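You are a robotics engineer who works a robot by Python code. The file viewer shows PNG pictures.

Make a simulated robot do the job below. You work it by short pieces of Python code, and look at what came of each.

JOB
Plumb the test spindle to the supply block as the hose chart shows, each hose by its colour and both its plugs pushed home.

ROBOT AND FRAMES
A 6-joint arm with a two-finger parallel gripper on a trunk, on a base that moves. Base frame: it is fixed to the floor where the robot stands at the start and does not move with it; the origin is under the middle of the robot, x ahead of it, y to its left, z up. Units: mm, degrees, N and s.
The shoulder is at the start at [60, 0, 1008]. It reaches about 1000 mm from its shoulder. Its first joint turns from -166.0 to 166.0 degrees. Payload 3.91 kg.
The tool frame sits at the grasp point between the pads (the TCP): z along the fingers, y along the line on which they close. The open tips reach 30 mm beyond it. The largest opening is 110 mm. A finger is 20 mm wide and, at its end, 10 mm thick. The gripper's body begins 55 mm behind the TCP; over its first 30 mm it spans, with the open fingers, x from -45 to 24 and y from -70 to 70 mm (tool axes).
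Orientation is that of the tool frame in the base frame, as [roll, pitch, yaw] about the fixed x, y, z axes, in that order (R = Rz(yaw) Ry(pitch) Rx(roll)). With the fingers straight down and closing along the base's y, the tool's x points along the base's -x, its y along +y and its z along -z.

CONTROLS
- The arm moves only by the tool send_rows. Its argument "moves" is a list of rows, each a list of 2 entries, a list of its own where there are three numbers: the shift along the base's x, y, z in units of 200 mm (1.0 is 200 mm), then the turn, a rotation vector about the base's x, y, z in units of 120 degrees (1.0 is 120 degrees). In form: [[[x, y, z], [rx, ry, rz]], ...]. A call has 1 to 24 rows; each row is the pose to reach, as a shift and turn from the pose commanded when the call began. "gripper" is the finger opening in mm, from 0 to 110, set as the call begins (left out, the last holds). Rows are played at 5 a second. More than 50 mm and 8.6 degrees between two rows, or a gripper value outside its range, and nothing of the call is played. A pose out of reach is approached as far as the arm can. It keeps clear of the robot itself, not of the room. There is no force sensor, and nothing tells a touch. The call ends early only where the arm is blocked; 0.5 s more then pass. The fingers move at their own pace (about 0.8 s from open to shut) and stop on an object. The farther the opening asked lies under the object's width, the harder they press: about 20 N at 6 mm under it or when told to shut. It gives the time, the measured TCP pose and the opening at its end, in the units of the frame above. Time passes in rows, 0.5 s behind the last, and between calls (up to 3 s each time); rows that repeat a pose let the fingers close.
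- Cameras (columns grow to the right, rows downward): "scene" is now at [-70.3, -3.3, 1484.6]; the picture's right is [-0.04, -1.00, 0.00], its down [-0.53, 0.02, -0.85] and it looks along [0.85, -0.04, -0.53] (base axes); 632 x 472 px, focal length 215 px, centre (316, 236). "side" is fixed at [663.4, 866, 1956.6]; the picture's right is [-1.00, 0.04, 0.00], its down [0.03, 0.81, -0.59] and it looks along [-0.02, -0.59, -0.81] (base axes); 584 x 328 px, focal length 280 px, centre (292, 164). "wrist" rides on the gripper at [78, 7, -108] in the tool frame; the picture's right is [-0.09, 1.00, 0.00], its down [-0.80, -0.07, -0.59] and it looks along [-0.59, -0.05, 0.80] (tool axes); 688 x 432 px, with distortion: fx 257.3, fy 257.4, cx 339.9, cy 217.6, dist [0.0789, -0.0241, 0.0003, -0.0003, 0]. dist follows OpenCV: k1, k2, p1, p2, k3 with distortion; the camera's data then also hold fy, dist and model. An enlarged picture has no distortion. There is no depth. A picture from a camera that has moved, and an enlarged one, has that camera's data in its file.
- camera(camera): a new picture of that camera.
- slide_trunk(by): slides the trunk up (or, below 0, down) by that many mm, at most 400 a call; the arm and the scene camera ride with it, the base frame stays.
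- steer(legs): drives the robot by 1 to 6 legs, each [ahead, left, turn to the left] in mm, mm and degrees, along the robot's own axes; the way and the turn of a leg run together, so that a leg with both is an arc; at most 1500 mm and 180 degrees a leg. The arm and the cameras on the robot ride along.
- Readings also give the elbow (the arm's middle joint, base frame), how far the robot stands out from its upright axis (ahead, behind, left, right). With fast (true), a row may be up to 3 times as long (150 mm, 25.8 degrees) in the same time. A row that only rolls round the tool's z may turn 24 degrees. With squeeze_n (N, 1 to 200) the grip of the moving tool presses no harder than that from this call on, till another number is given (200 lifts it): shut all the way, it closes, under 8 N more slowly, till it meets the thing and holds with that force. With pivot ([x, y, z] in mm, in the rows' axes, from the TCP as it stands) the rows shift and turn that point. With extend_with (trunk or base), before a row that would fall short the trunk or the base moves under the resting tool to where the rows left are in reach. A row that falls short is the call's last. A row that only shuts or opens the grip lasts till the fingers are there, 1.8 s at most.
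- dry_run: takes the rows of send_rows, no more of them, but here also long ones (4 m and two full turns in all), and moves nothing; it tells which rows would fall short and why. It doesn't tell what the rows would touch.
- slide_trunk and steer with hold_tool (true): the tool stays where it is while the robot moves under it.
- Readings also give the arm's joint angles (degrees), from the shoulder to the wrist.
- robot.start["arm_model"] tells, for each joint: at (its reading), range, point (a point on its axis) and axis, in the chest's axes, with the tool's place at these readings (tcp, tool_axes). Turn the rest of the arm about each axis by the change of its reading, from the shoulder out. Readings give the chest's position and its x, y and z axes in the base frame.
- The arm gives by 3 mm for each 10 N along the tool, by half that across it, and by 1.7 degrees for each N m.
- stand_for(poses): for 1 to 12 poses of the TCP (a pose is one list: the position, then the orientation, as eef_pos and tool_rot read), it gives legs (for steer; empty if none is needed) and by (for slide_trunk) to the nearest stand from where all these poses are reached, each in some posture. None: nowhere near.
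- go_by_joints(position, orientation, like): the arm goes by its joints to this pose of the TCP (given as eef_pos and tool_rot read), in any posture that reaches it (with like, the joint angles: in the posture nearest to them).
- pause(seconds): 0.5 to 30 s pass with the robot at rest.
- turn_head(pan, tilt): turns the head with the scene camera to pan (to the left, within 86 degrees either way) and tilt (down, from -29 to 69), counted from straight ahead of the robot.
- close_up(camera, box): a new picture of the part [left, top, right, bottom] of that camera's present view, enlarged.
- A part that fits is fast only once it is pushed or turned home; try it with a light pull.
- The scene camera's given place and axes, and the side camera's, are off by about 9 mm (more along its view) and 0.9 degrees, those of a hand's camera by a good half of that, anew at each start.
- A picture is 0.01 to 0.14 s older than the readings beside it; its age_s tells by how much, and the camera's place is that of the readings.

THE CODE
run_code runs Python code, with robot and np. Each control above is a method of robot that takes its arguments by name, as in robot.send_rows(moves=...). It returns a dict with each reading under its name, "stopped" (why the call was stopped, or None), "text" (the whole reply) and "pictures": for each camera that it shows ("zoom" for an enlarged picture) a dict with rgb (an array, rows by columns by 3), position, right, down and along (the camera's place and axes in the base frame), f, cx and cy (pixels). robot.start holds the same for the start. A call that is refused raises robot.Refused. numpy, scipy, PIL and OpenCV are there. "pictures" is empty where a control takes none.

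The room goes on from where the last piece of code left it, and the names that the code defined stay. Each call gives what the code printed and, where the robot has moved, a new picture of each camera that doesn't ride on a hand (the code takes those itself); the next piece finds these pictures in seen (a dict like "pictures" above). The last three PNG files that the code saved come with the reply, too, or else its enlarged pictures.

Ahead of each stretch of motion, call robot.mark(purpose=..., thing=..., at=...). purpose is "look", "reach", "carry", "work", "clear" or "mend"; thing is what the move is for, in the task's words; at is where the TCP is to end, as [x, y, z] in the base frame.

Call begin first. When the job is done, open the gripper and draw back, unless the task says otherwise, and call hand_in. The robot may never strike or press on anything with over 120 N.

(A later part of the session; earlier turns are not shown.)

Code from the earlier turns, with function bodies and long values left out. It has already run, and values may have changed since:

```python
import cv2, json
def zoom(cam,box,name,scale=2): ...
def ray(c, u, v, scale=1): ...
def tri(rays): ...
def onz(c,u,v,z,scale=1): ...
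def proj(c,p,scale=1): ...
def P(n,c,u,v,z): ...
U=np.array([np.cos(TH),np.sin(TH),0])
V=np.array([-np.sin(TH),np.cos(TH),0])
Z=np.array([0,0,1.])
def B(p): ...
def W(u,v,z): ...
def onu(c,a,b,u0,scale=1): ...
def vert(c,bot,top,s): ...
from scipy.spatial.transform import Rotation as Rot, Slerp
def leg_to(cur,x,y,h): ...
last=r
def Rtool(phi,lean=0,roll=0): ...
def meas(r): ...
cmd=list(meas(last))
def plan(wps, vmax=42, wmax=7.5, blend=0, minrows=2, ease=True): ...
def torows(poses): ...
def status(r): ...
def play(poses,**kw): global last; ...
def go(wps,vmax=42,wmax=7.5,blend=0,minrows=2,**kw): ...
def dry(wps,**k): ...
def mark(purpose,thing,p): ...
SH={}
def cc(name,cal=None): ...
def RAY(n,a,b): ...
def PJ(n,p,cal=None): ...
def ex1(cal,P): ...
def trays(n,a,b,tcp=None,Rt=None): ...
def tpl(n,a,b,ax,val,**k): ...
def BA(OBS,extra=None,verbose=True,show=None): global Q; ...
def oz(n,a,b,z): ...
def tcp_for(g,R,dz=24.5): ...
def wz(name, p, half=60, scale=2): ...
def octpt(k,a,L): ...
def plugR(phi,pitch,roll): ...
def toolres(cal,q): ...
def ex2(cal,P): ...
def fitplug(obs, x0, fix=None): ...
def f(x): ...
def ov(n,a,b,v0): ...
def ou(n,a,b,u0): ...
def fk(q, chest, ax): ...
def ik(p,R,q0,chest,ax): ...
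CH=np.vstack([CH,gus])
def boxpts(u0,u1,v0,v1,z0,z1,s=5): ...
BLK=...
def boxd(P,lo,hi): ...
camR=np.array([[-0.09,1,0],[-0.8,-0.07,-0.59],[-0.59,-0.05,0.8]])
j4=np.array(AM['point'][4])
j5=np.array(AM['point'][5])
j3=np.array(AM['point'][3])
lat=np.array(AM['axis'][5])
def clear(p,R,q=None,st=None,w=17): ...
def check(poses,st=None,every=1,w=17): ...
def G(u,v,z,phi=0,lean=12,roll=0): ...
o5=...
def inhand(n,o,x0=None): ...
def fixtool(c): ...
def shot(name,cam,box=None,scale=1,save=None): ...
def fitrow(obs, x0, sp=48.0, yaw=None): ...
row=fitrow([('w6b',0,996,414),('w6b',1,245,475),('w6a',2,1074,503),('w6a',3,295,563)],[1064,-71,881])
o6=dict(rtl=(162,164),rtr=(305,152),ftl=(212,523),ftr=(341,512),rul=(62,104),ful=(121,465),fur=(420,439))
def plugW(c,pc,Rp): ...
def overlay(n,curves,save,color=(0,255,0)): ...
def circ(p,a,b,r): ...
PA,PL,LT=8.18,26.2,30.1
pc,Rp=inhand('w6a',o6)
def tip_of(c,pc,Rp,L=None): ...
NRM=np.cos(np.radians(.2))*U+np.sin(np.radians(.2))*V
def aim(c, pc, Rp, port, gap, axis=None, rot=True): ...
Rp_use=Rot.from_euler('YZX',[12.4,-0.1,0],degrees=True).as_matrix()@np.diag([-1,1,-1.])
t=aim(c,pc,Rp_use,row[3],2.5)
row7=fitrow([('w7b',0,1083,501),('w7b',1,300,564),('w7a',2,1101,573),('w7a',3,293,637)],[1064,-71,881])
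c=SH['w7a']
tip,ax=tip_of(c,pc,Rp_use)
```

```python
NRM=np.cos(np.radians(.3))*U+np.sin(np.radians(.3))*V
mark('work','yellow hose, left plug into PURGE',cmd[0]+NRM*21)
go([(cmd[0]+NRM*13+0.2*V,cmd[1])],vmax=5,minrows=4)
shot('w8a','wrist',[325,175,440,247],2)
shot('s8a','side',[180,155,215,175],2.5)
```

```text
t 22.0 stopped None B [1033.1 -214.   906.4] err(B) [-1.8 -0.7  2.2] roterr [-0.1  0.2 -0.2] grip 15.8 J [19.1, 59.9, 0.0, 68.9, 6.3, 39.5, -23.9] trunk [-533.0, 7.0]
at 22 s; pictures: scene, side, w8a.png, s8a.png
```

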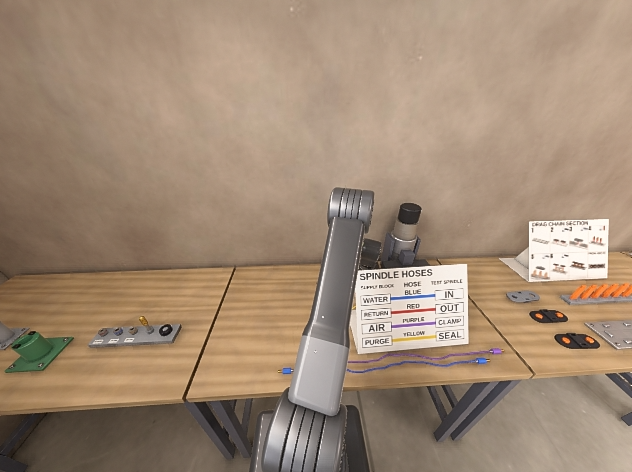

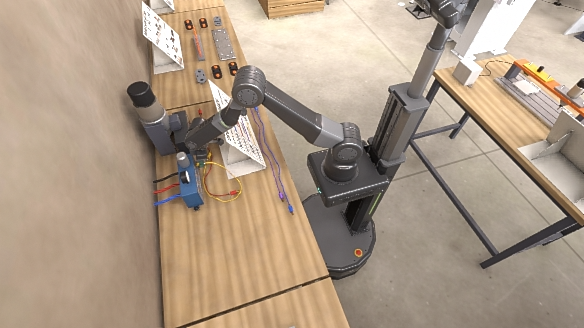

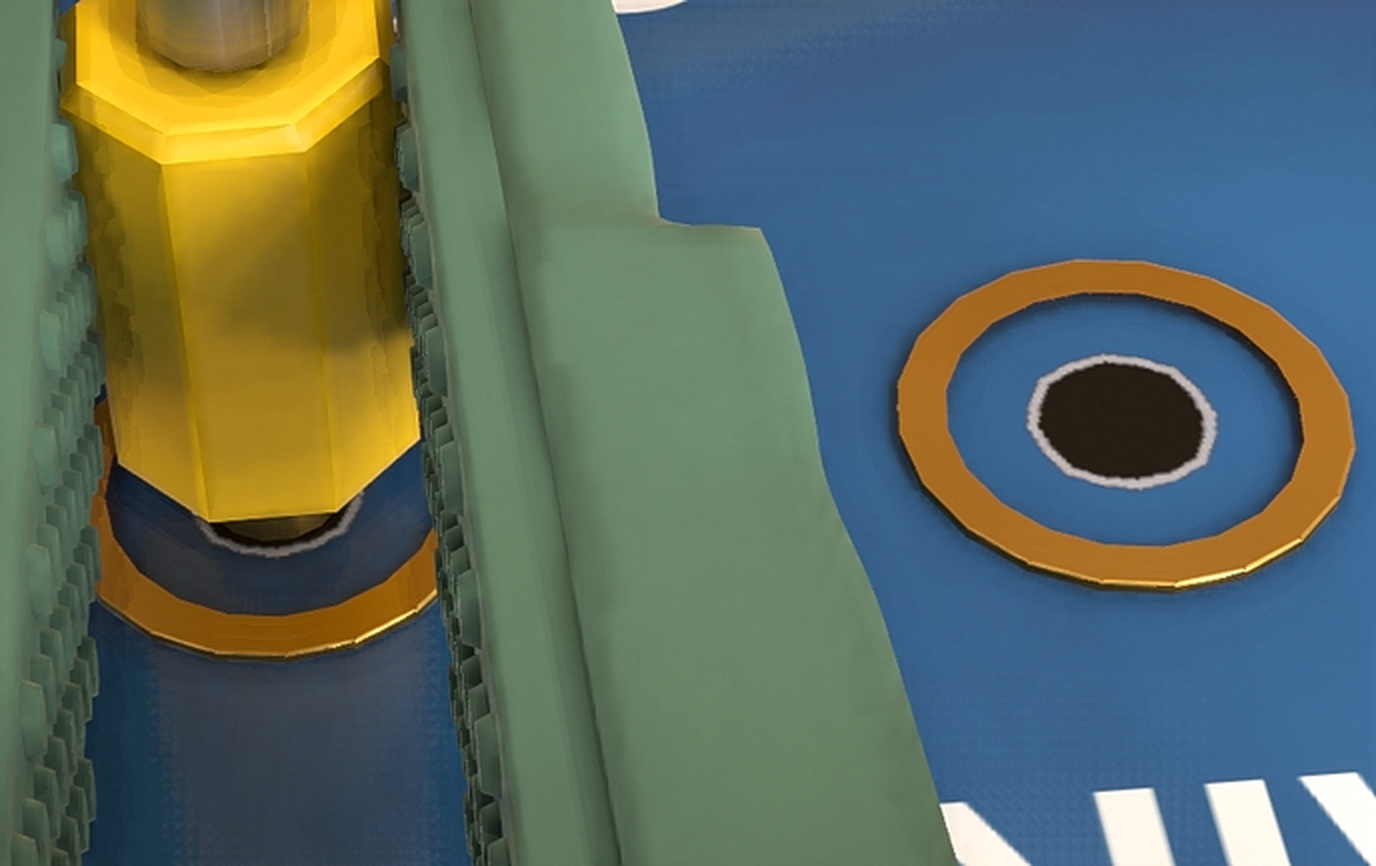

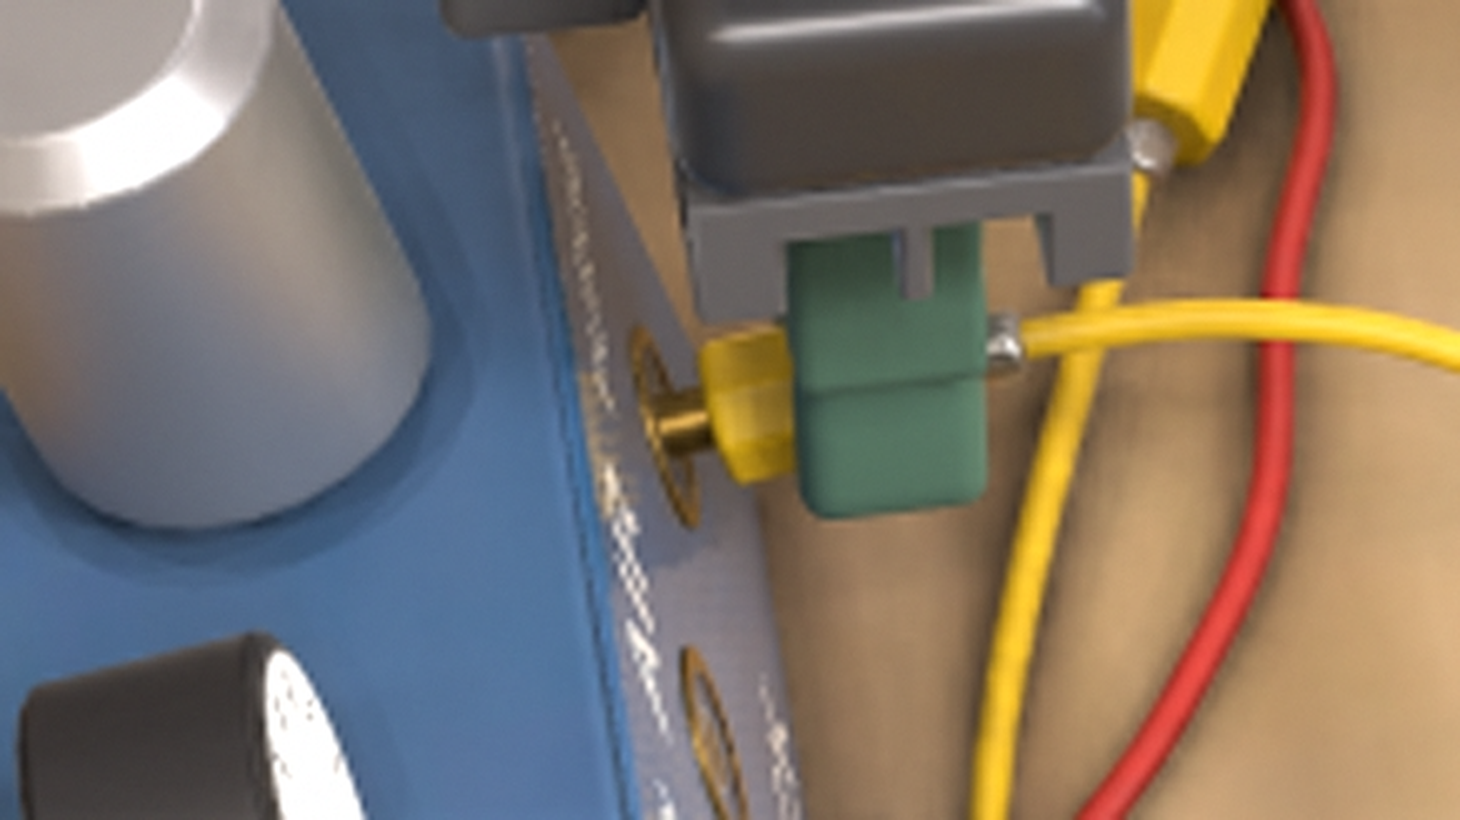

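```python
go([(cmd[0]+NRM*9,cmd[1])],vmax=4,minrows=4)
shot('w9a','wrist',[325,175,440,247],2)
shot('s9a','side',[180,155,215,175],2.5)
for n in ['w7a','w8a','w9a']: print(n,B(SH[n]['tcp']),B(SH[n]['tcp']-SH[n]['cmd'][0]))
```

```text
t 23.0 stopped None B [1039.3 -214.9  905.2] err(B) [-4.6 -1.7  1. ] roterr [-0.   0.6 -0.1] grip 15.8 J [18.9, 60.6, 0.0, 67.2, 6.0, 40.9, -23.2] trunk [-533.0, 7.0]
w7a [1022.  -214.9  904. ] [ 0.1 -1.4 -0.2]
w8a [1034.4 -214.9  906.1] [-0.4 -1.7  1.9]
w9a [1040.4 -213.1  905.2] [-3.4  0.1  1. ]
at 23 s; pictures: scene, side, w9a.png, s9a.png
```

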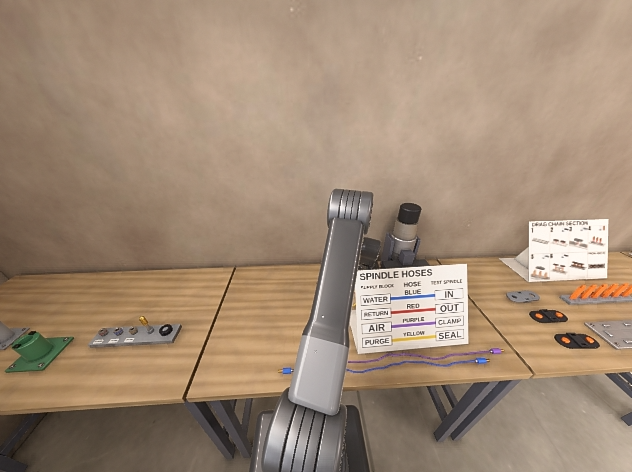

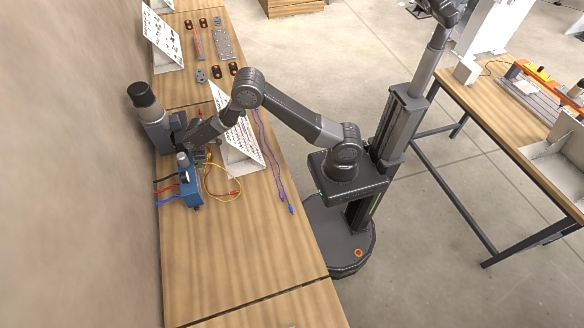

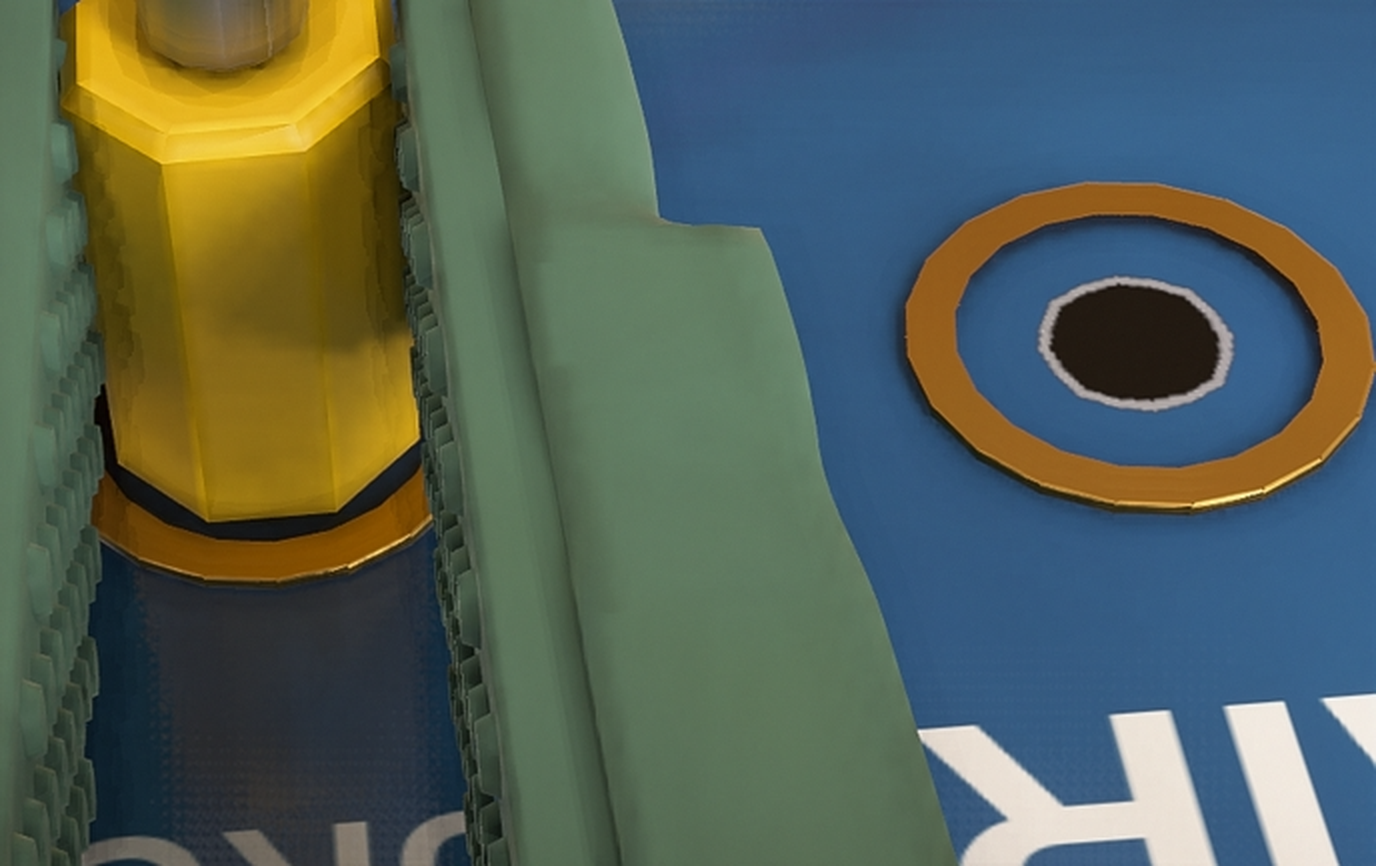

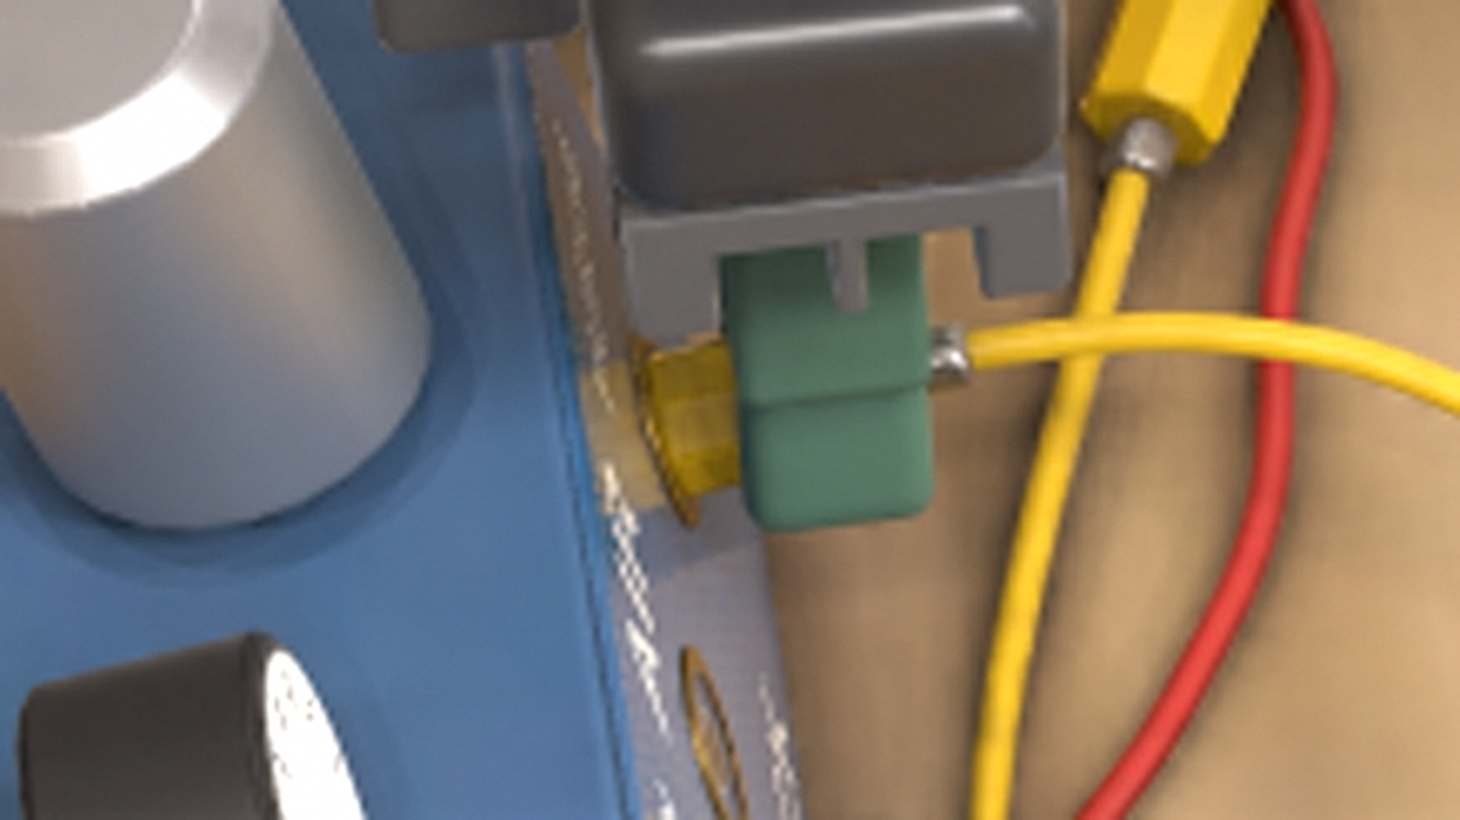

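```python
mark('work','yellow hose, left plug: light pull',cmd[0]-NRM*6)
p=cmd[0].copy();R=cmd[1]
play([(p-NRM*d,R) for d in (1.5,2.7,3.5,4.7,5.7)],squeeze_n=2.5)
shot('w10a','wrist',[325,175,440,247],2)
shot('s10a','side',[180,155,215,175],2.5)
print(B(SH['w10a']['tcp']-cmd[0]))
```

```text
t 24.1 stopped None B [1041.9 -214.4  905.2] err(B) [ 3.8 -1.1  1. ] roterr [-0.1  0.1  0. ] grip 16.3 J [19.0, 60.3, 0.0, 67.9, 6.4, 39.8, -23.7] trunk [-533.0, 7.0]
[ 2.6 -1.8  0.3]
at 24 s; pictures: scene, side, w10a.png, s10a.png
```

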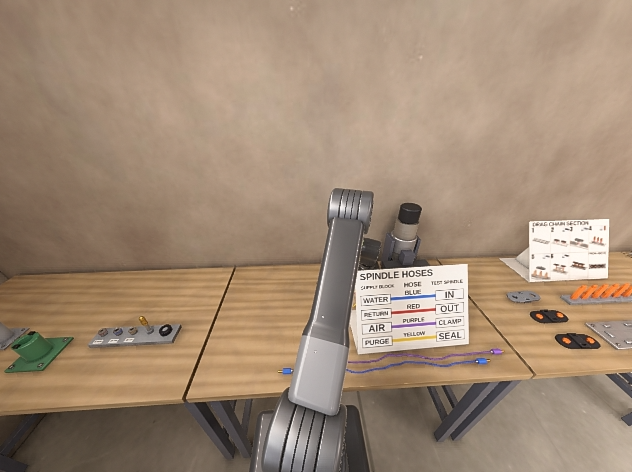

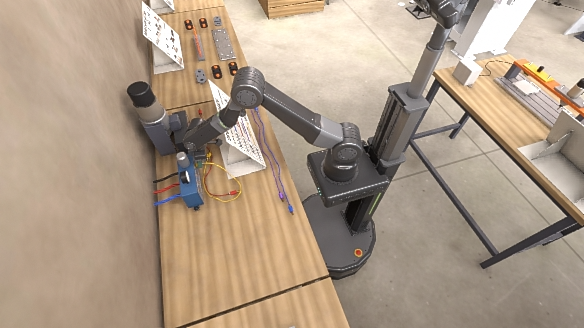

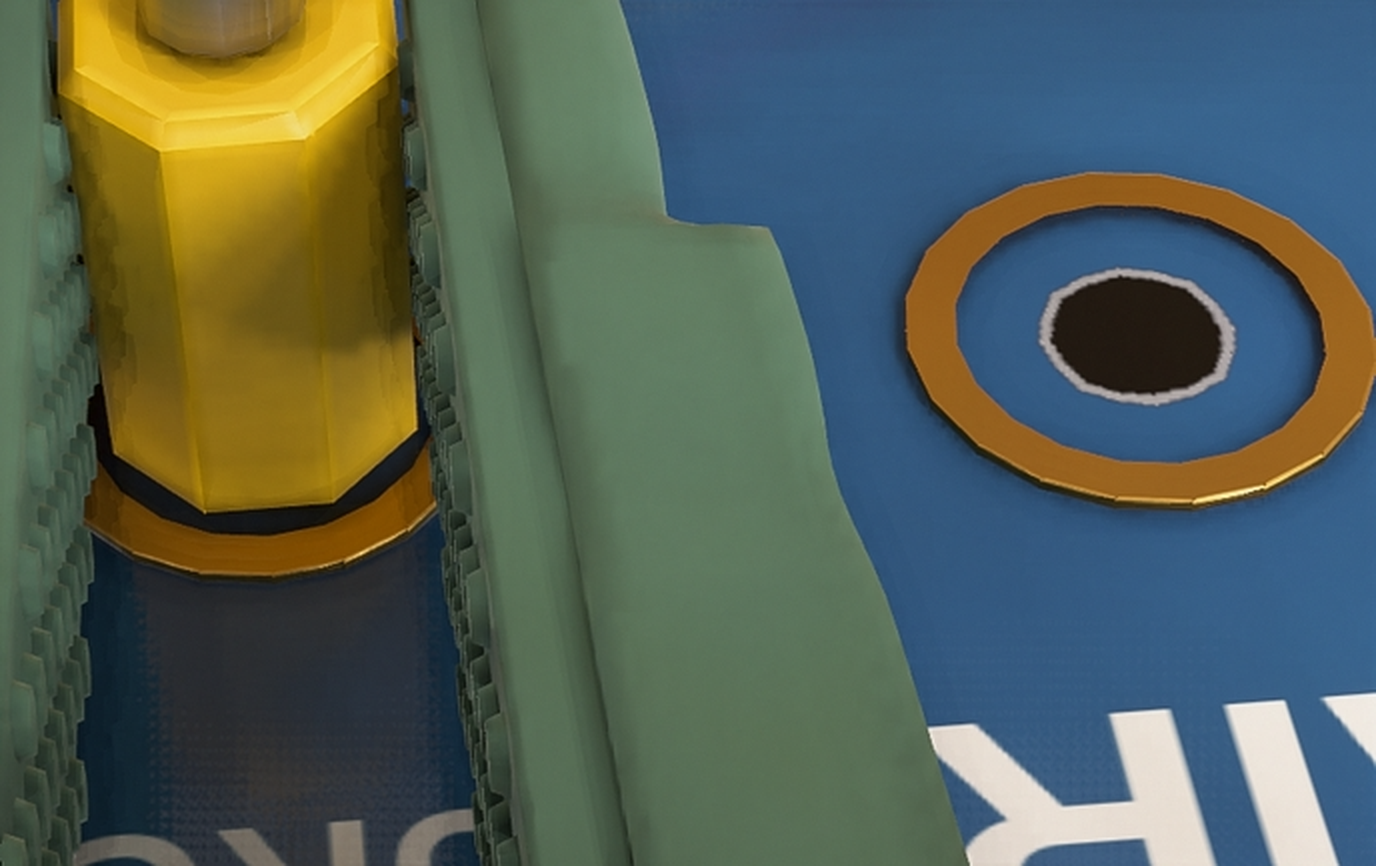

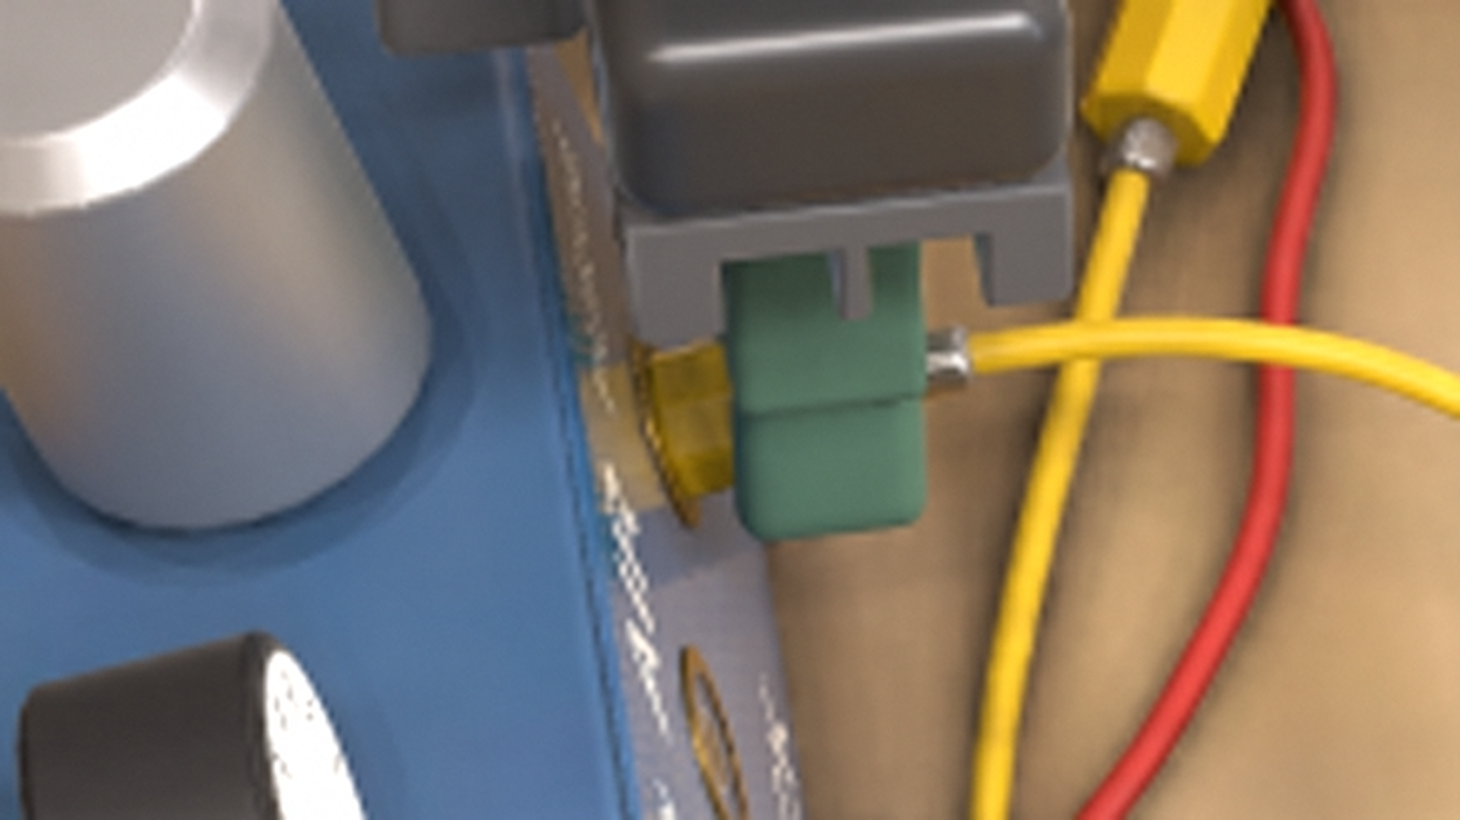

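```python
shot('w10b','wrist',[470,160,605,230],2)
rowX=None
def holes(n,minA=800):
    # centres of the dark holes framed by silver rings, in scaled picture coordinates
    c=SH[n];g=cv2.cvtColor(c['rgb'],cv2.COLOR_RGB2HSV);s=c['scale'];out=[]
    m=((g[...,1]<60)&(g[...,2]>115)).astype(np.uint8)
    m=cv2.morphologyEx(m,cv2.MORPH_CLOSE,np.ones((3,3),np.uint8))
    cs,h=cv2.findContours(m,cv2.RETR_CCOMP,cv2.CHAIN_APPROX_NONE)
    for i,k in enumerate(cs):
        if h[0][i][3]<0 or len(k)<30 or cv2.contourArea(k)<minA: continue
        e=cv2.fitEllipse(k);A=np.pi*e[1][0]*e[1][1]/4
        x,y=int(e[0][0]),int(e[0][1])
        if abs(A/cv2.contourArea(k)-1)<0.05 and g[y,x,2]<90: out.append(((e[0][0]+.5)*s-.5,(e[0][1]+.5)*s-.5,e[1][0]*s,e[1][1]*s))
    return out
for n in ['w6a','w6b','w7a','w7b','w10a','w10b']: print(n,np.round(holes(n),1).tolist())
```

```text
w6a [[1072.3, 501.8, 103.0, 155.6]]
w6b [[243.2, 474.4, 89.4, 153.9], [994.5, 413.5, 83.4, 170.7]]
w7a [[1100.5, 571.7, 117.2, 161.9]]
w7b [[298.8, 563.2, 101.8, 161.0], [1080.8, 500.5, 95.8, 177.7]]
w10a [[1136.3, 335.5, 119.3, 175.1]]
w10b [[293.6, 447.6, 105.1, 177.2], [1148.2, 375.7, 98.2, 197.8]]
at 24 s; pictures: w10b.png
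```

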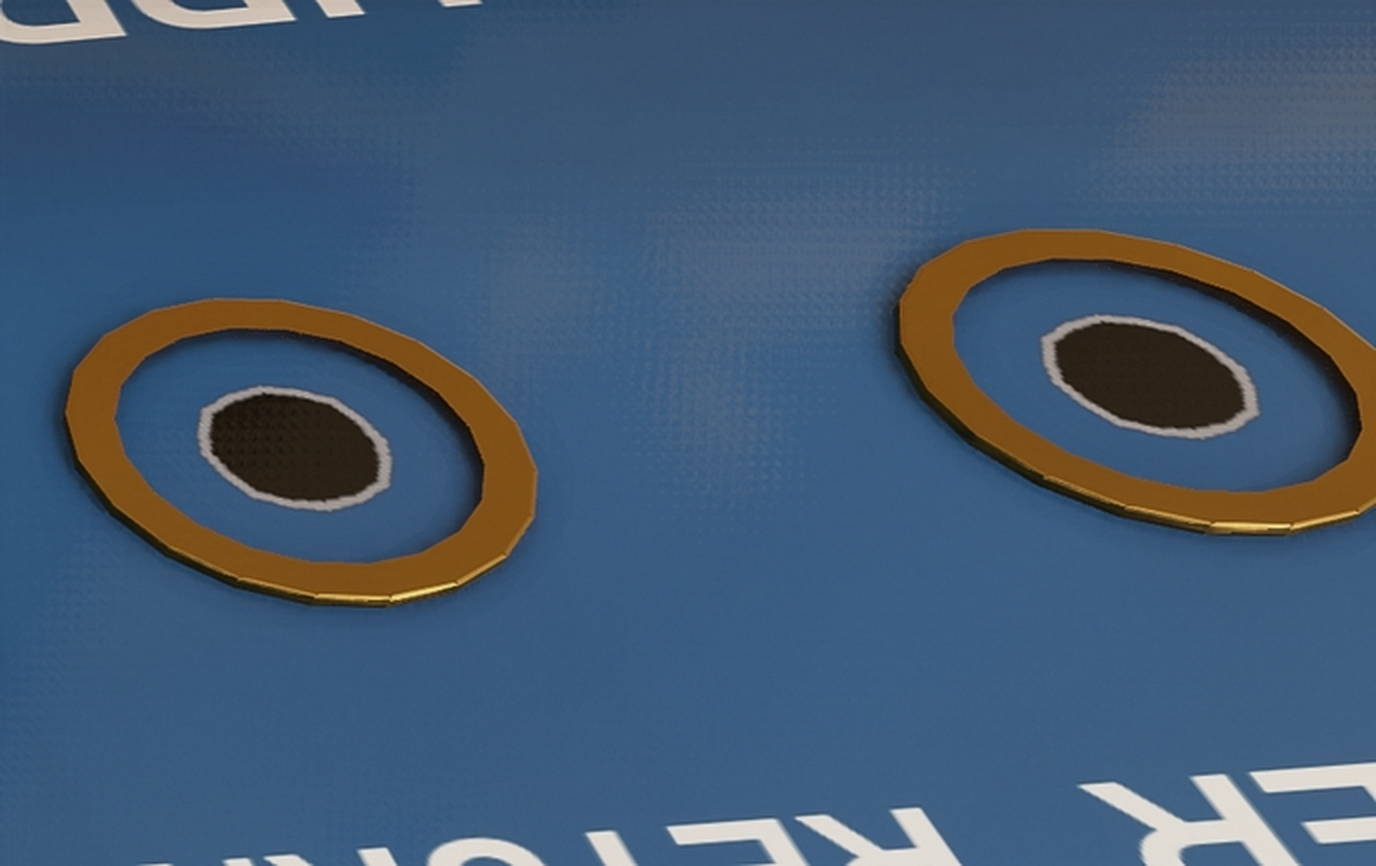

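```python
row10=fitrow([('w10b',0,1149.2,376.4),('w10b',1,294.6,448.3),('w10a',2,1137.3,336.2)],[1064,-71,881])
o10=dict(rtl=(160,152),rtr=(305,139),ftl=(205,513),ftr=(334,502),rul=(58,92),rur=(398,63),ful=(113,454),fur=(418,430))
pc10,Rp10=inhand('w10a',o10)
Pc,RW=plugW(SH['w10a'],pc10,Rp10);print('front - port',B(Pc+RW[:,0]*14-row10[3]),B(RW[:,0]*100))
for k in ['ftl','ftr']: print(B(oz('w10a',*o10[k],row10[3][2]+8.18)-row10[3]))
```

```text
row [1064.03, -71.1, 879.03, 0.38, 0.05] [-0.1  0.2  0.2 -0.5 -0.1  0.3  0.3]
centre [-3.34, 0.07, 26.11] angles [12.85, 0.08, 0.09] axis [-0.975, -0.001, 0.222] rms 0.89
front - port [-1.2  0.1  0.9] [100.    0.1  -0.1]
[-1.1 -3.4  8.2]
[-1.2  3.6  8.2]
at 24 s; pictures: none, as the robot has not moved
```

```python
ZP=828.3
shot('w10F','wrist',scale=2)
c=SH['w10F'];a=PJ('w10F',W(1003,-300,ZP))/2;print(a)
shot('w10y','wrist',[a[0]-75,max(0,a[1]-45),a[0]+75,max(0,a[1]-45)+94],2)
shot('w10s','wrist',[0,170,200,295],2)
```

```text
[197.8  90.7]
at 24 s; pictures: w10F.png, w10y.png, w10s.png
```

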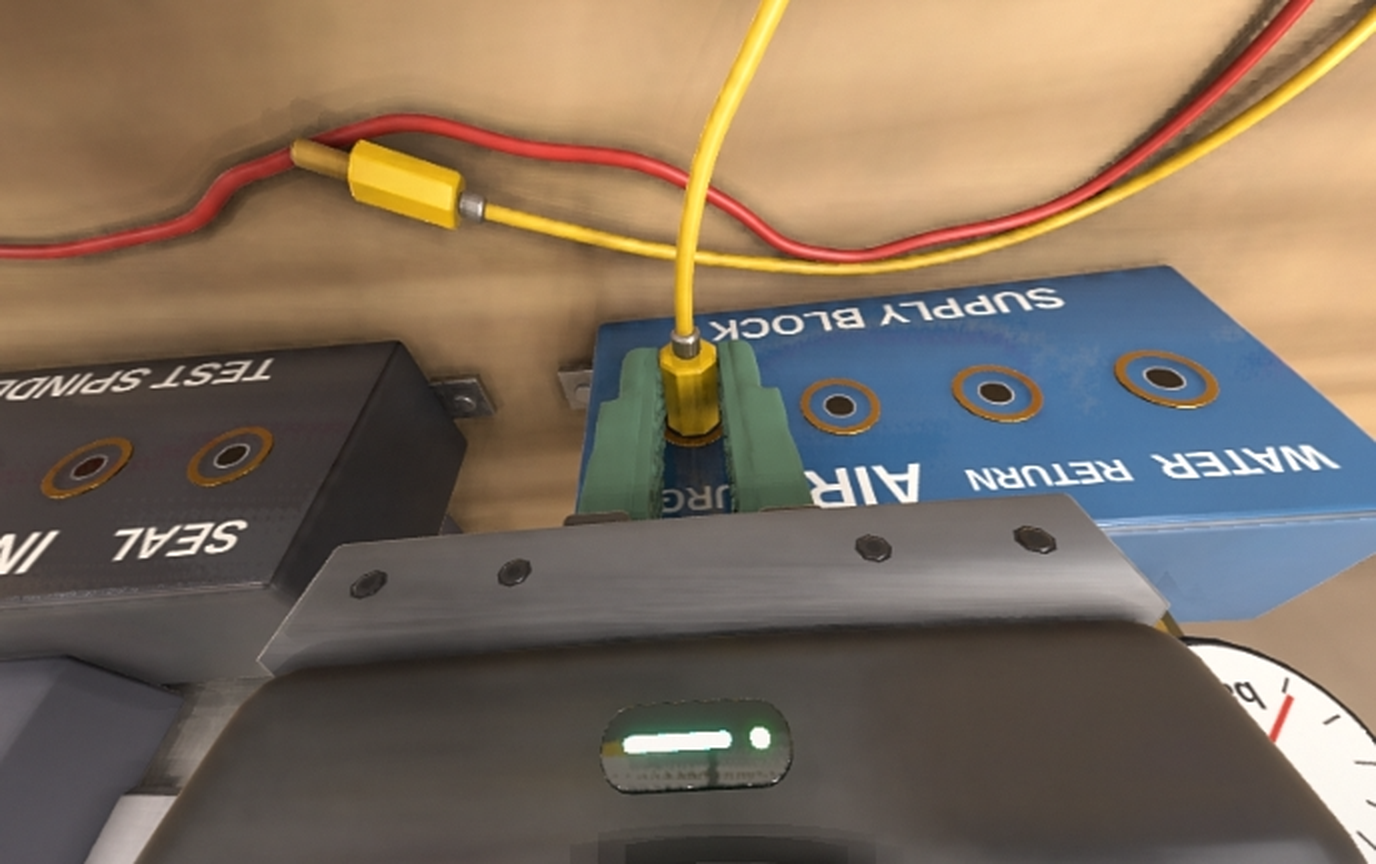

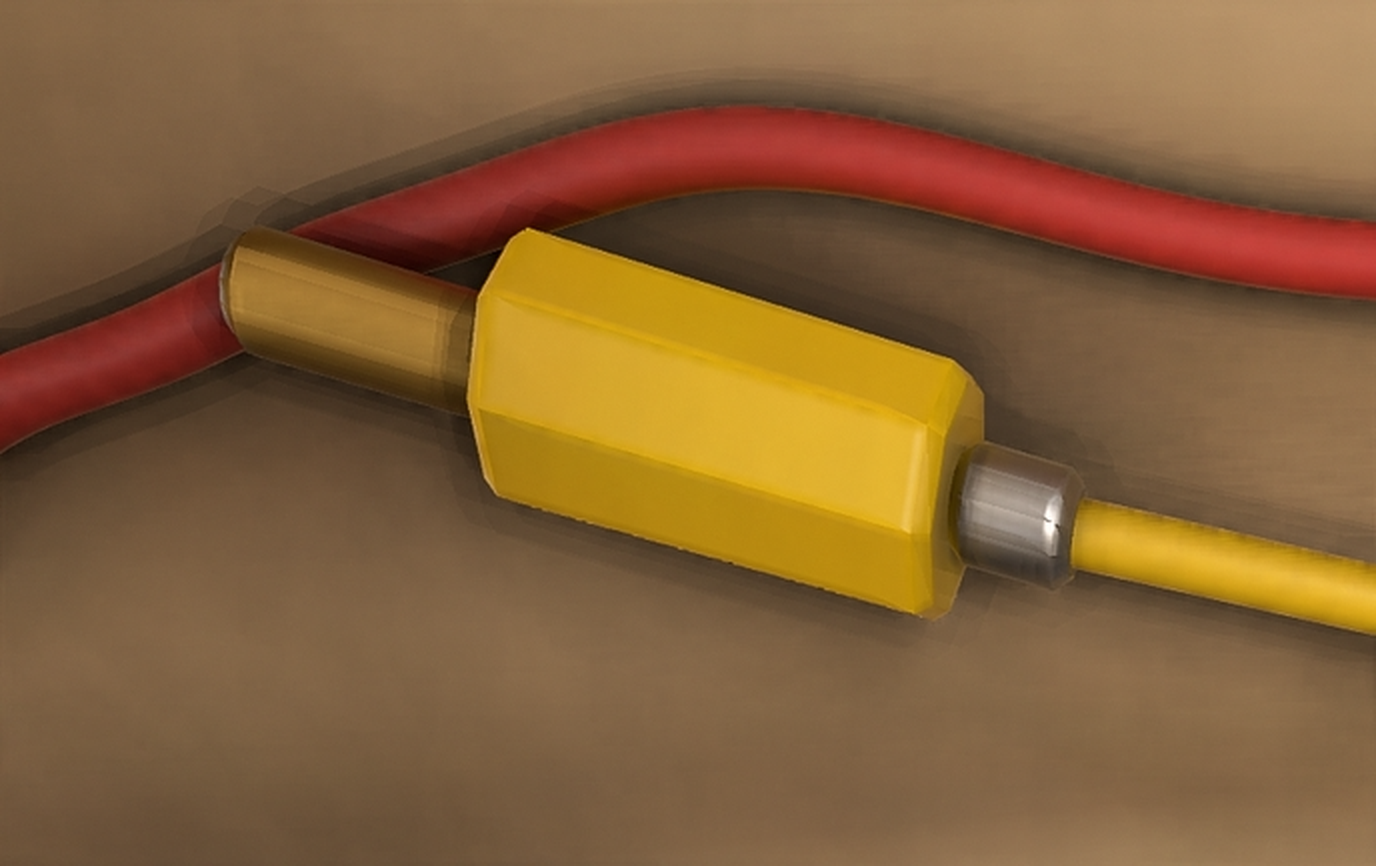

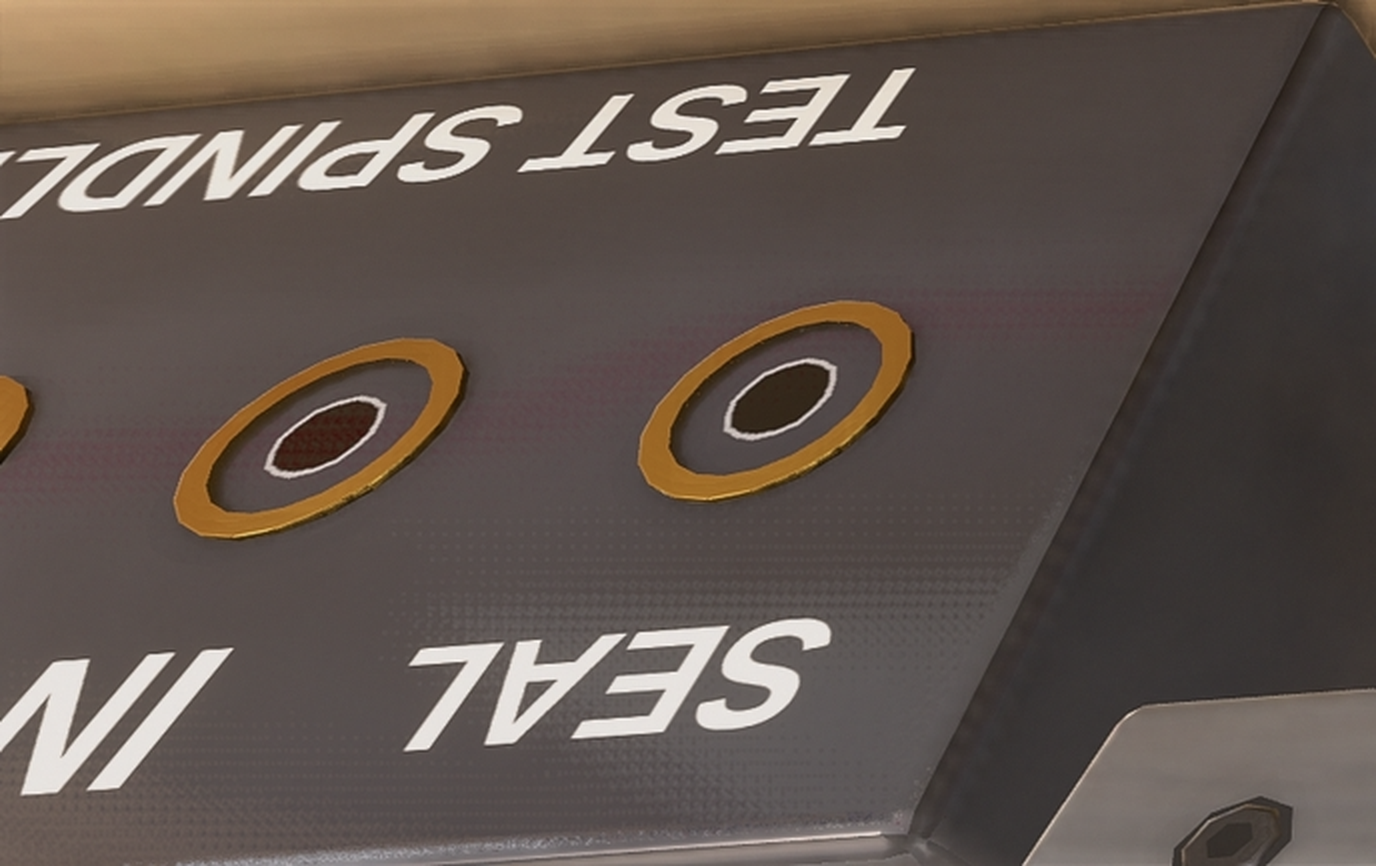

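```python
oy=dict(ftl=(481,296),ftr=(478,406),rtl=(926,428),rtr=(908,534),ful=(527,229),rul=(951,360),fur=(497,495),rur=(918,613))
x,e=fitplug([('w10y',oy)],[1003,-300,828,-110,0,0]);print(x,e)
x,e=fitplug([('w10y',oy)],[1003,-300,828,-110,0,0],fix={2:(828,5)});print(x,e)
yR=x
print('SEAL,IN',B(oz('w10s',780,400,879.2)),B(oz('w10s',325,437,879.2)))
print('sp corner top',B(oz('w10s',915,845,929)),'bottom',B(oz('w10s',1325,5,820)))
print('red hose',[B(oz('w10y',a,b,822.3)) for a,b in [(500,205),(760,147),(1000,187),(1300,250)]])
GP=np.array([0,0,27.0])
def grasp_pose(x,lean,dz=0,back=4.0,roll=0):
    t=np.cos(np.radians(x[3]))*U+np.sin(np.radians(x[3]))*V
    g=B(W(x[0],x[1],x[2]+dz)-back*t);return G(*g,x[3],lean,roll)
for lean in (0,4,8):
  for roll in (0,4,-4):
    print(lean,roll,clear(*grasp_pose(yR,lean,roll=roll),w=26))
for lean in (4,6):
  for u in (1027,1047): print(lean,u,clear(*G(u,-372,879.3,0,lean)))
```

```text
[1005.1 -296.3  828.3 -113.1   -1.9   31.5] 1.9764085800201263
[1005.2 -296.4  828.1 -113.2   -1.7   31.5] 1.9283809274471084
SEAL,IN [1065.4 -370.5  879.2] [1065.5 -418.2  879.2]
sp corner top [1064.  -331.4  929. ] bottom [1068.1 -336.2  820. ]
red hose [array([ 991.8, -308. ,  822.3]), array([ 990.1, -289.7,  822.3]), array([ 993.9, -275.4,  822.3]), array([ 999.6, -257.2,  822.3])]
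0 0 (array([25.3, 69.2,  0. , 57.4, -0. , 53.2, 87.7]), 0.0, {'chart': ('fore', 18.6), 'blk': ('cam', 2.0)})
0 4 (array([25.3, 67.7,  0. , 61.3,  0.2, 46.9, 87.5]), 0.0, {'chart': ('fore', 12.6), 'blk': ('cam', 7.9)})
0 -4 (array([25.2, 70.9,  0. , 53.4, -0.2, 59.6, 87.8]), 0.0, {'chart': ('fore', 23.7), 'blk': ('cam', -1.4)})
4 0 (array([23.8, 69.1,  0. , 58.7, -5.1, 52.1, 92.2]), 0.0, {'chart': ('fore', 22.0), 'blk': ('cam', -3.0)})
4 4 (array([23.9, 67.7,  0. , 62.6, -5.5, 45.6, 92.9]), 0.0, {'chart': ('fore', 15.1), 'blk': ('cam', 3.6)})
4 -4 (array([23.8, 70.8,  0. , 54.6, -4.8, 58.5, 91.6]), 0.0, {'chart': ('fore', 26.2), 'blk': ('cam', -5.4)})
8 0 (array([ 22.5,  69.2,   0. ,  59.8, -10.3,  51.3,  97. ]), 0.0, {'chart': ('fore', 24.3), 'blk': ('cam', -5.2)})
8 4 (array([ 22.5,  67.8,   0. ,  63.8, -11.5,  44.8,  98.6]), 0.0, {'chart': ('fore', 17.2), 'blk': ('cam', 0.6)})
8 -4 (array([22.5, 70.9,  0. , 55.7, -9.5, 57.7, 95.6]), 0.0, {'chart': ('fore', 28.0), 'blk': ('cam', -11.0)})
4 1027 (array([ 31.1,  69.9,   0. ,  45. ,   2.4,  61.6, -32.4]), 0.0, {'chart': ('cam', 35.3), 'blk': ('fing', 28.8)})
4 1047 (array([ 30.2,  72.1,   0. ,  40.1,   2.2,  64.2, -31.4]), 0.0, {'chart': ('fore', 48.7), 'blk': ('fing', 8.8)})
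6 1027 (array([ 31.4,  69.1,   0. ,  46.7,   3.7,  59. , -33.5]), 0.0, {'chart': ('cam', 33.4), 'blk': ('fing', 28.7)})
6 1047 (array([ 30.6,  71.2,   0. ,  42. ,   3.5,  61.6, -32.4]), 0.0, {'chart': ('fore', 46.8), 'blk': ('fing', 8.7)})
at 24 s; pictures: none, as the robot has not moved
```

```python
c=SH['s6'];c['tcp'],c['Rt']=SH['w6a']['tcp'],SH['w6a']['Rt']
print('camera housing centre',tpl('s6',908,102,1,8))
import inspect
def clear(p,R,q=None,st=None,w=17):
    st=st or last
    q,e=ik(p,R,st['joint angles'] if q is None else q,st['chest position'],st['chest axes'])
    T,_,_=fk(q,st['chest position'],st['chest axes']);out={}
    for nm,P in (('chart',CH),('blk',BLK)):
        Pt=(P-p)@R
        d={'rail':boxd(Pt,(-24,-57,-105),(24,57,-54)),'box':boxd(Pt,(-45,-18,-97),(-20,18,-61)),'fing':min(boxd(Pt,(-10,-w/2-15,-55),(10,w/2+15,2)),boxd(Pt,(-10,-w/2-10,0),(10,w/2+10,30))),
           'cam':boxd((Pt-np.array([81,7,-112]))@camR.T,(-16,-15,-24),(16,15,4)),'flange':boxd(Pt,(-36,-36,-240),(36,36,-100))}
        R4,t4=T[3];sp=[]
        for a in np.linspace(0,1,16):
            for l in ((0,30,55) if a>0.95 else ((55,) if a>0.6 else (0,25,50))): sp.append(R4@(j4+(j5-j4)*a+lat*l)+t4)
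        R3,t3=T[2]
        sp+=[R3@(j3+(j4-j3)*a)+t3 for a in (0,.5)]
        d['fore']=min(np.linalg.norm(P-s,axis=1).min() for s in sp)-38
        k=min(d,key=d.get);out[nm]=(k,round(float(d[k]),1))
    return q,round(float(e),1),out
yR[2]=828.6
print(clear(*grasp_pose(yR,1,roll=2),w=26))
wp=[G(1041,-213.5,905,0,10),G(1030,-240,925,-20,4),G(1008,-290,895,-100,1,1),grasp_pose(yR,1,32,roll=2)]
ps=plan(wp,vmax=25,wmax=8,blend=1.0);check(ps,w=28)
```

```text
camera housing centre [  84.     8.  -127.1]
(array([24.9, 68.3,  0. , 59.7, -1.2, 49.8, 88.8]), 0.0, {'chart': ('fore', 16.8), 'blk': ('cam', 11.5)})
18 rows; worst {'chart': ('cam', 27.9, 3), 'blk': ('box', 9.1, 1)} end {'chart': ('fore', 36.1), 'blk': ('cam', 13.6)} J [24.9 65.2  0.  60.2 -1.2 52.4 88.7]
at 24 s; pictures: none, as the robot has not moved
```

```python
mark('clear','yellow hose, left plug',wp[0][0])
play([(cmd[0]+NRM*1.5,cmd[1])]*2,gripper=27)
mark('reach','yellow hose, right plug',grasp_pose(yR,1,roll=2)[0])
go(wp,vmax=25,wmax=8,blend=1.0)
wz('w11',W(*yR[:3]),60)
shot('s11','side',[170,130,250,215],2.5)
```

```text
t 25.2 stopped None B [1040.3 -215.4  904.4] err(B) [ 0.6 -2.1  0.2] roterr [-0.   0.3  0.1] grip 27.1 J [19.0, 60.4, 0.0, 67.7, 6.2, 40.2, -23.6] trunk [-533.0, 7.0]
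t 29.1 stopped None B [1005.1 -292.4  887.5] err(B) [-1.  -0.4 -0.1] roterr [-0.1  0.1 -0. ] grip 27.1 J [25.0, 65.4, 0.0, 59.9, -1.3, 52.7, 88.9] trunk [-533.0, 7.0]
at 29 s; pictures: scene, side, tmp.png, w11.png, s11.png
```

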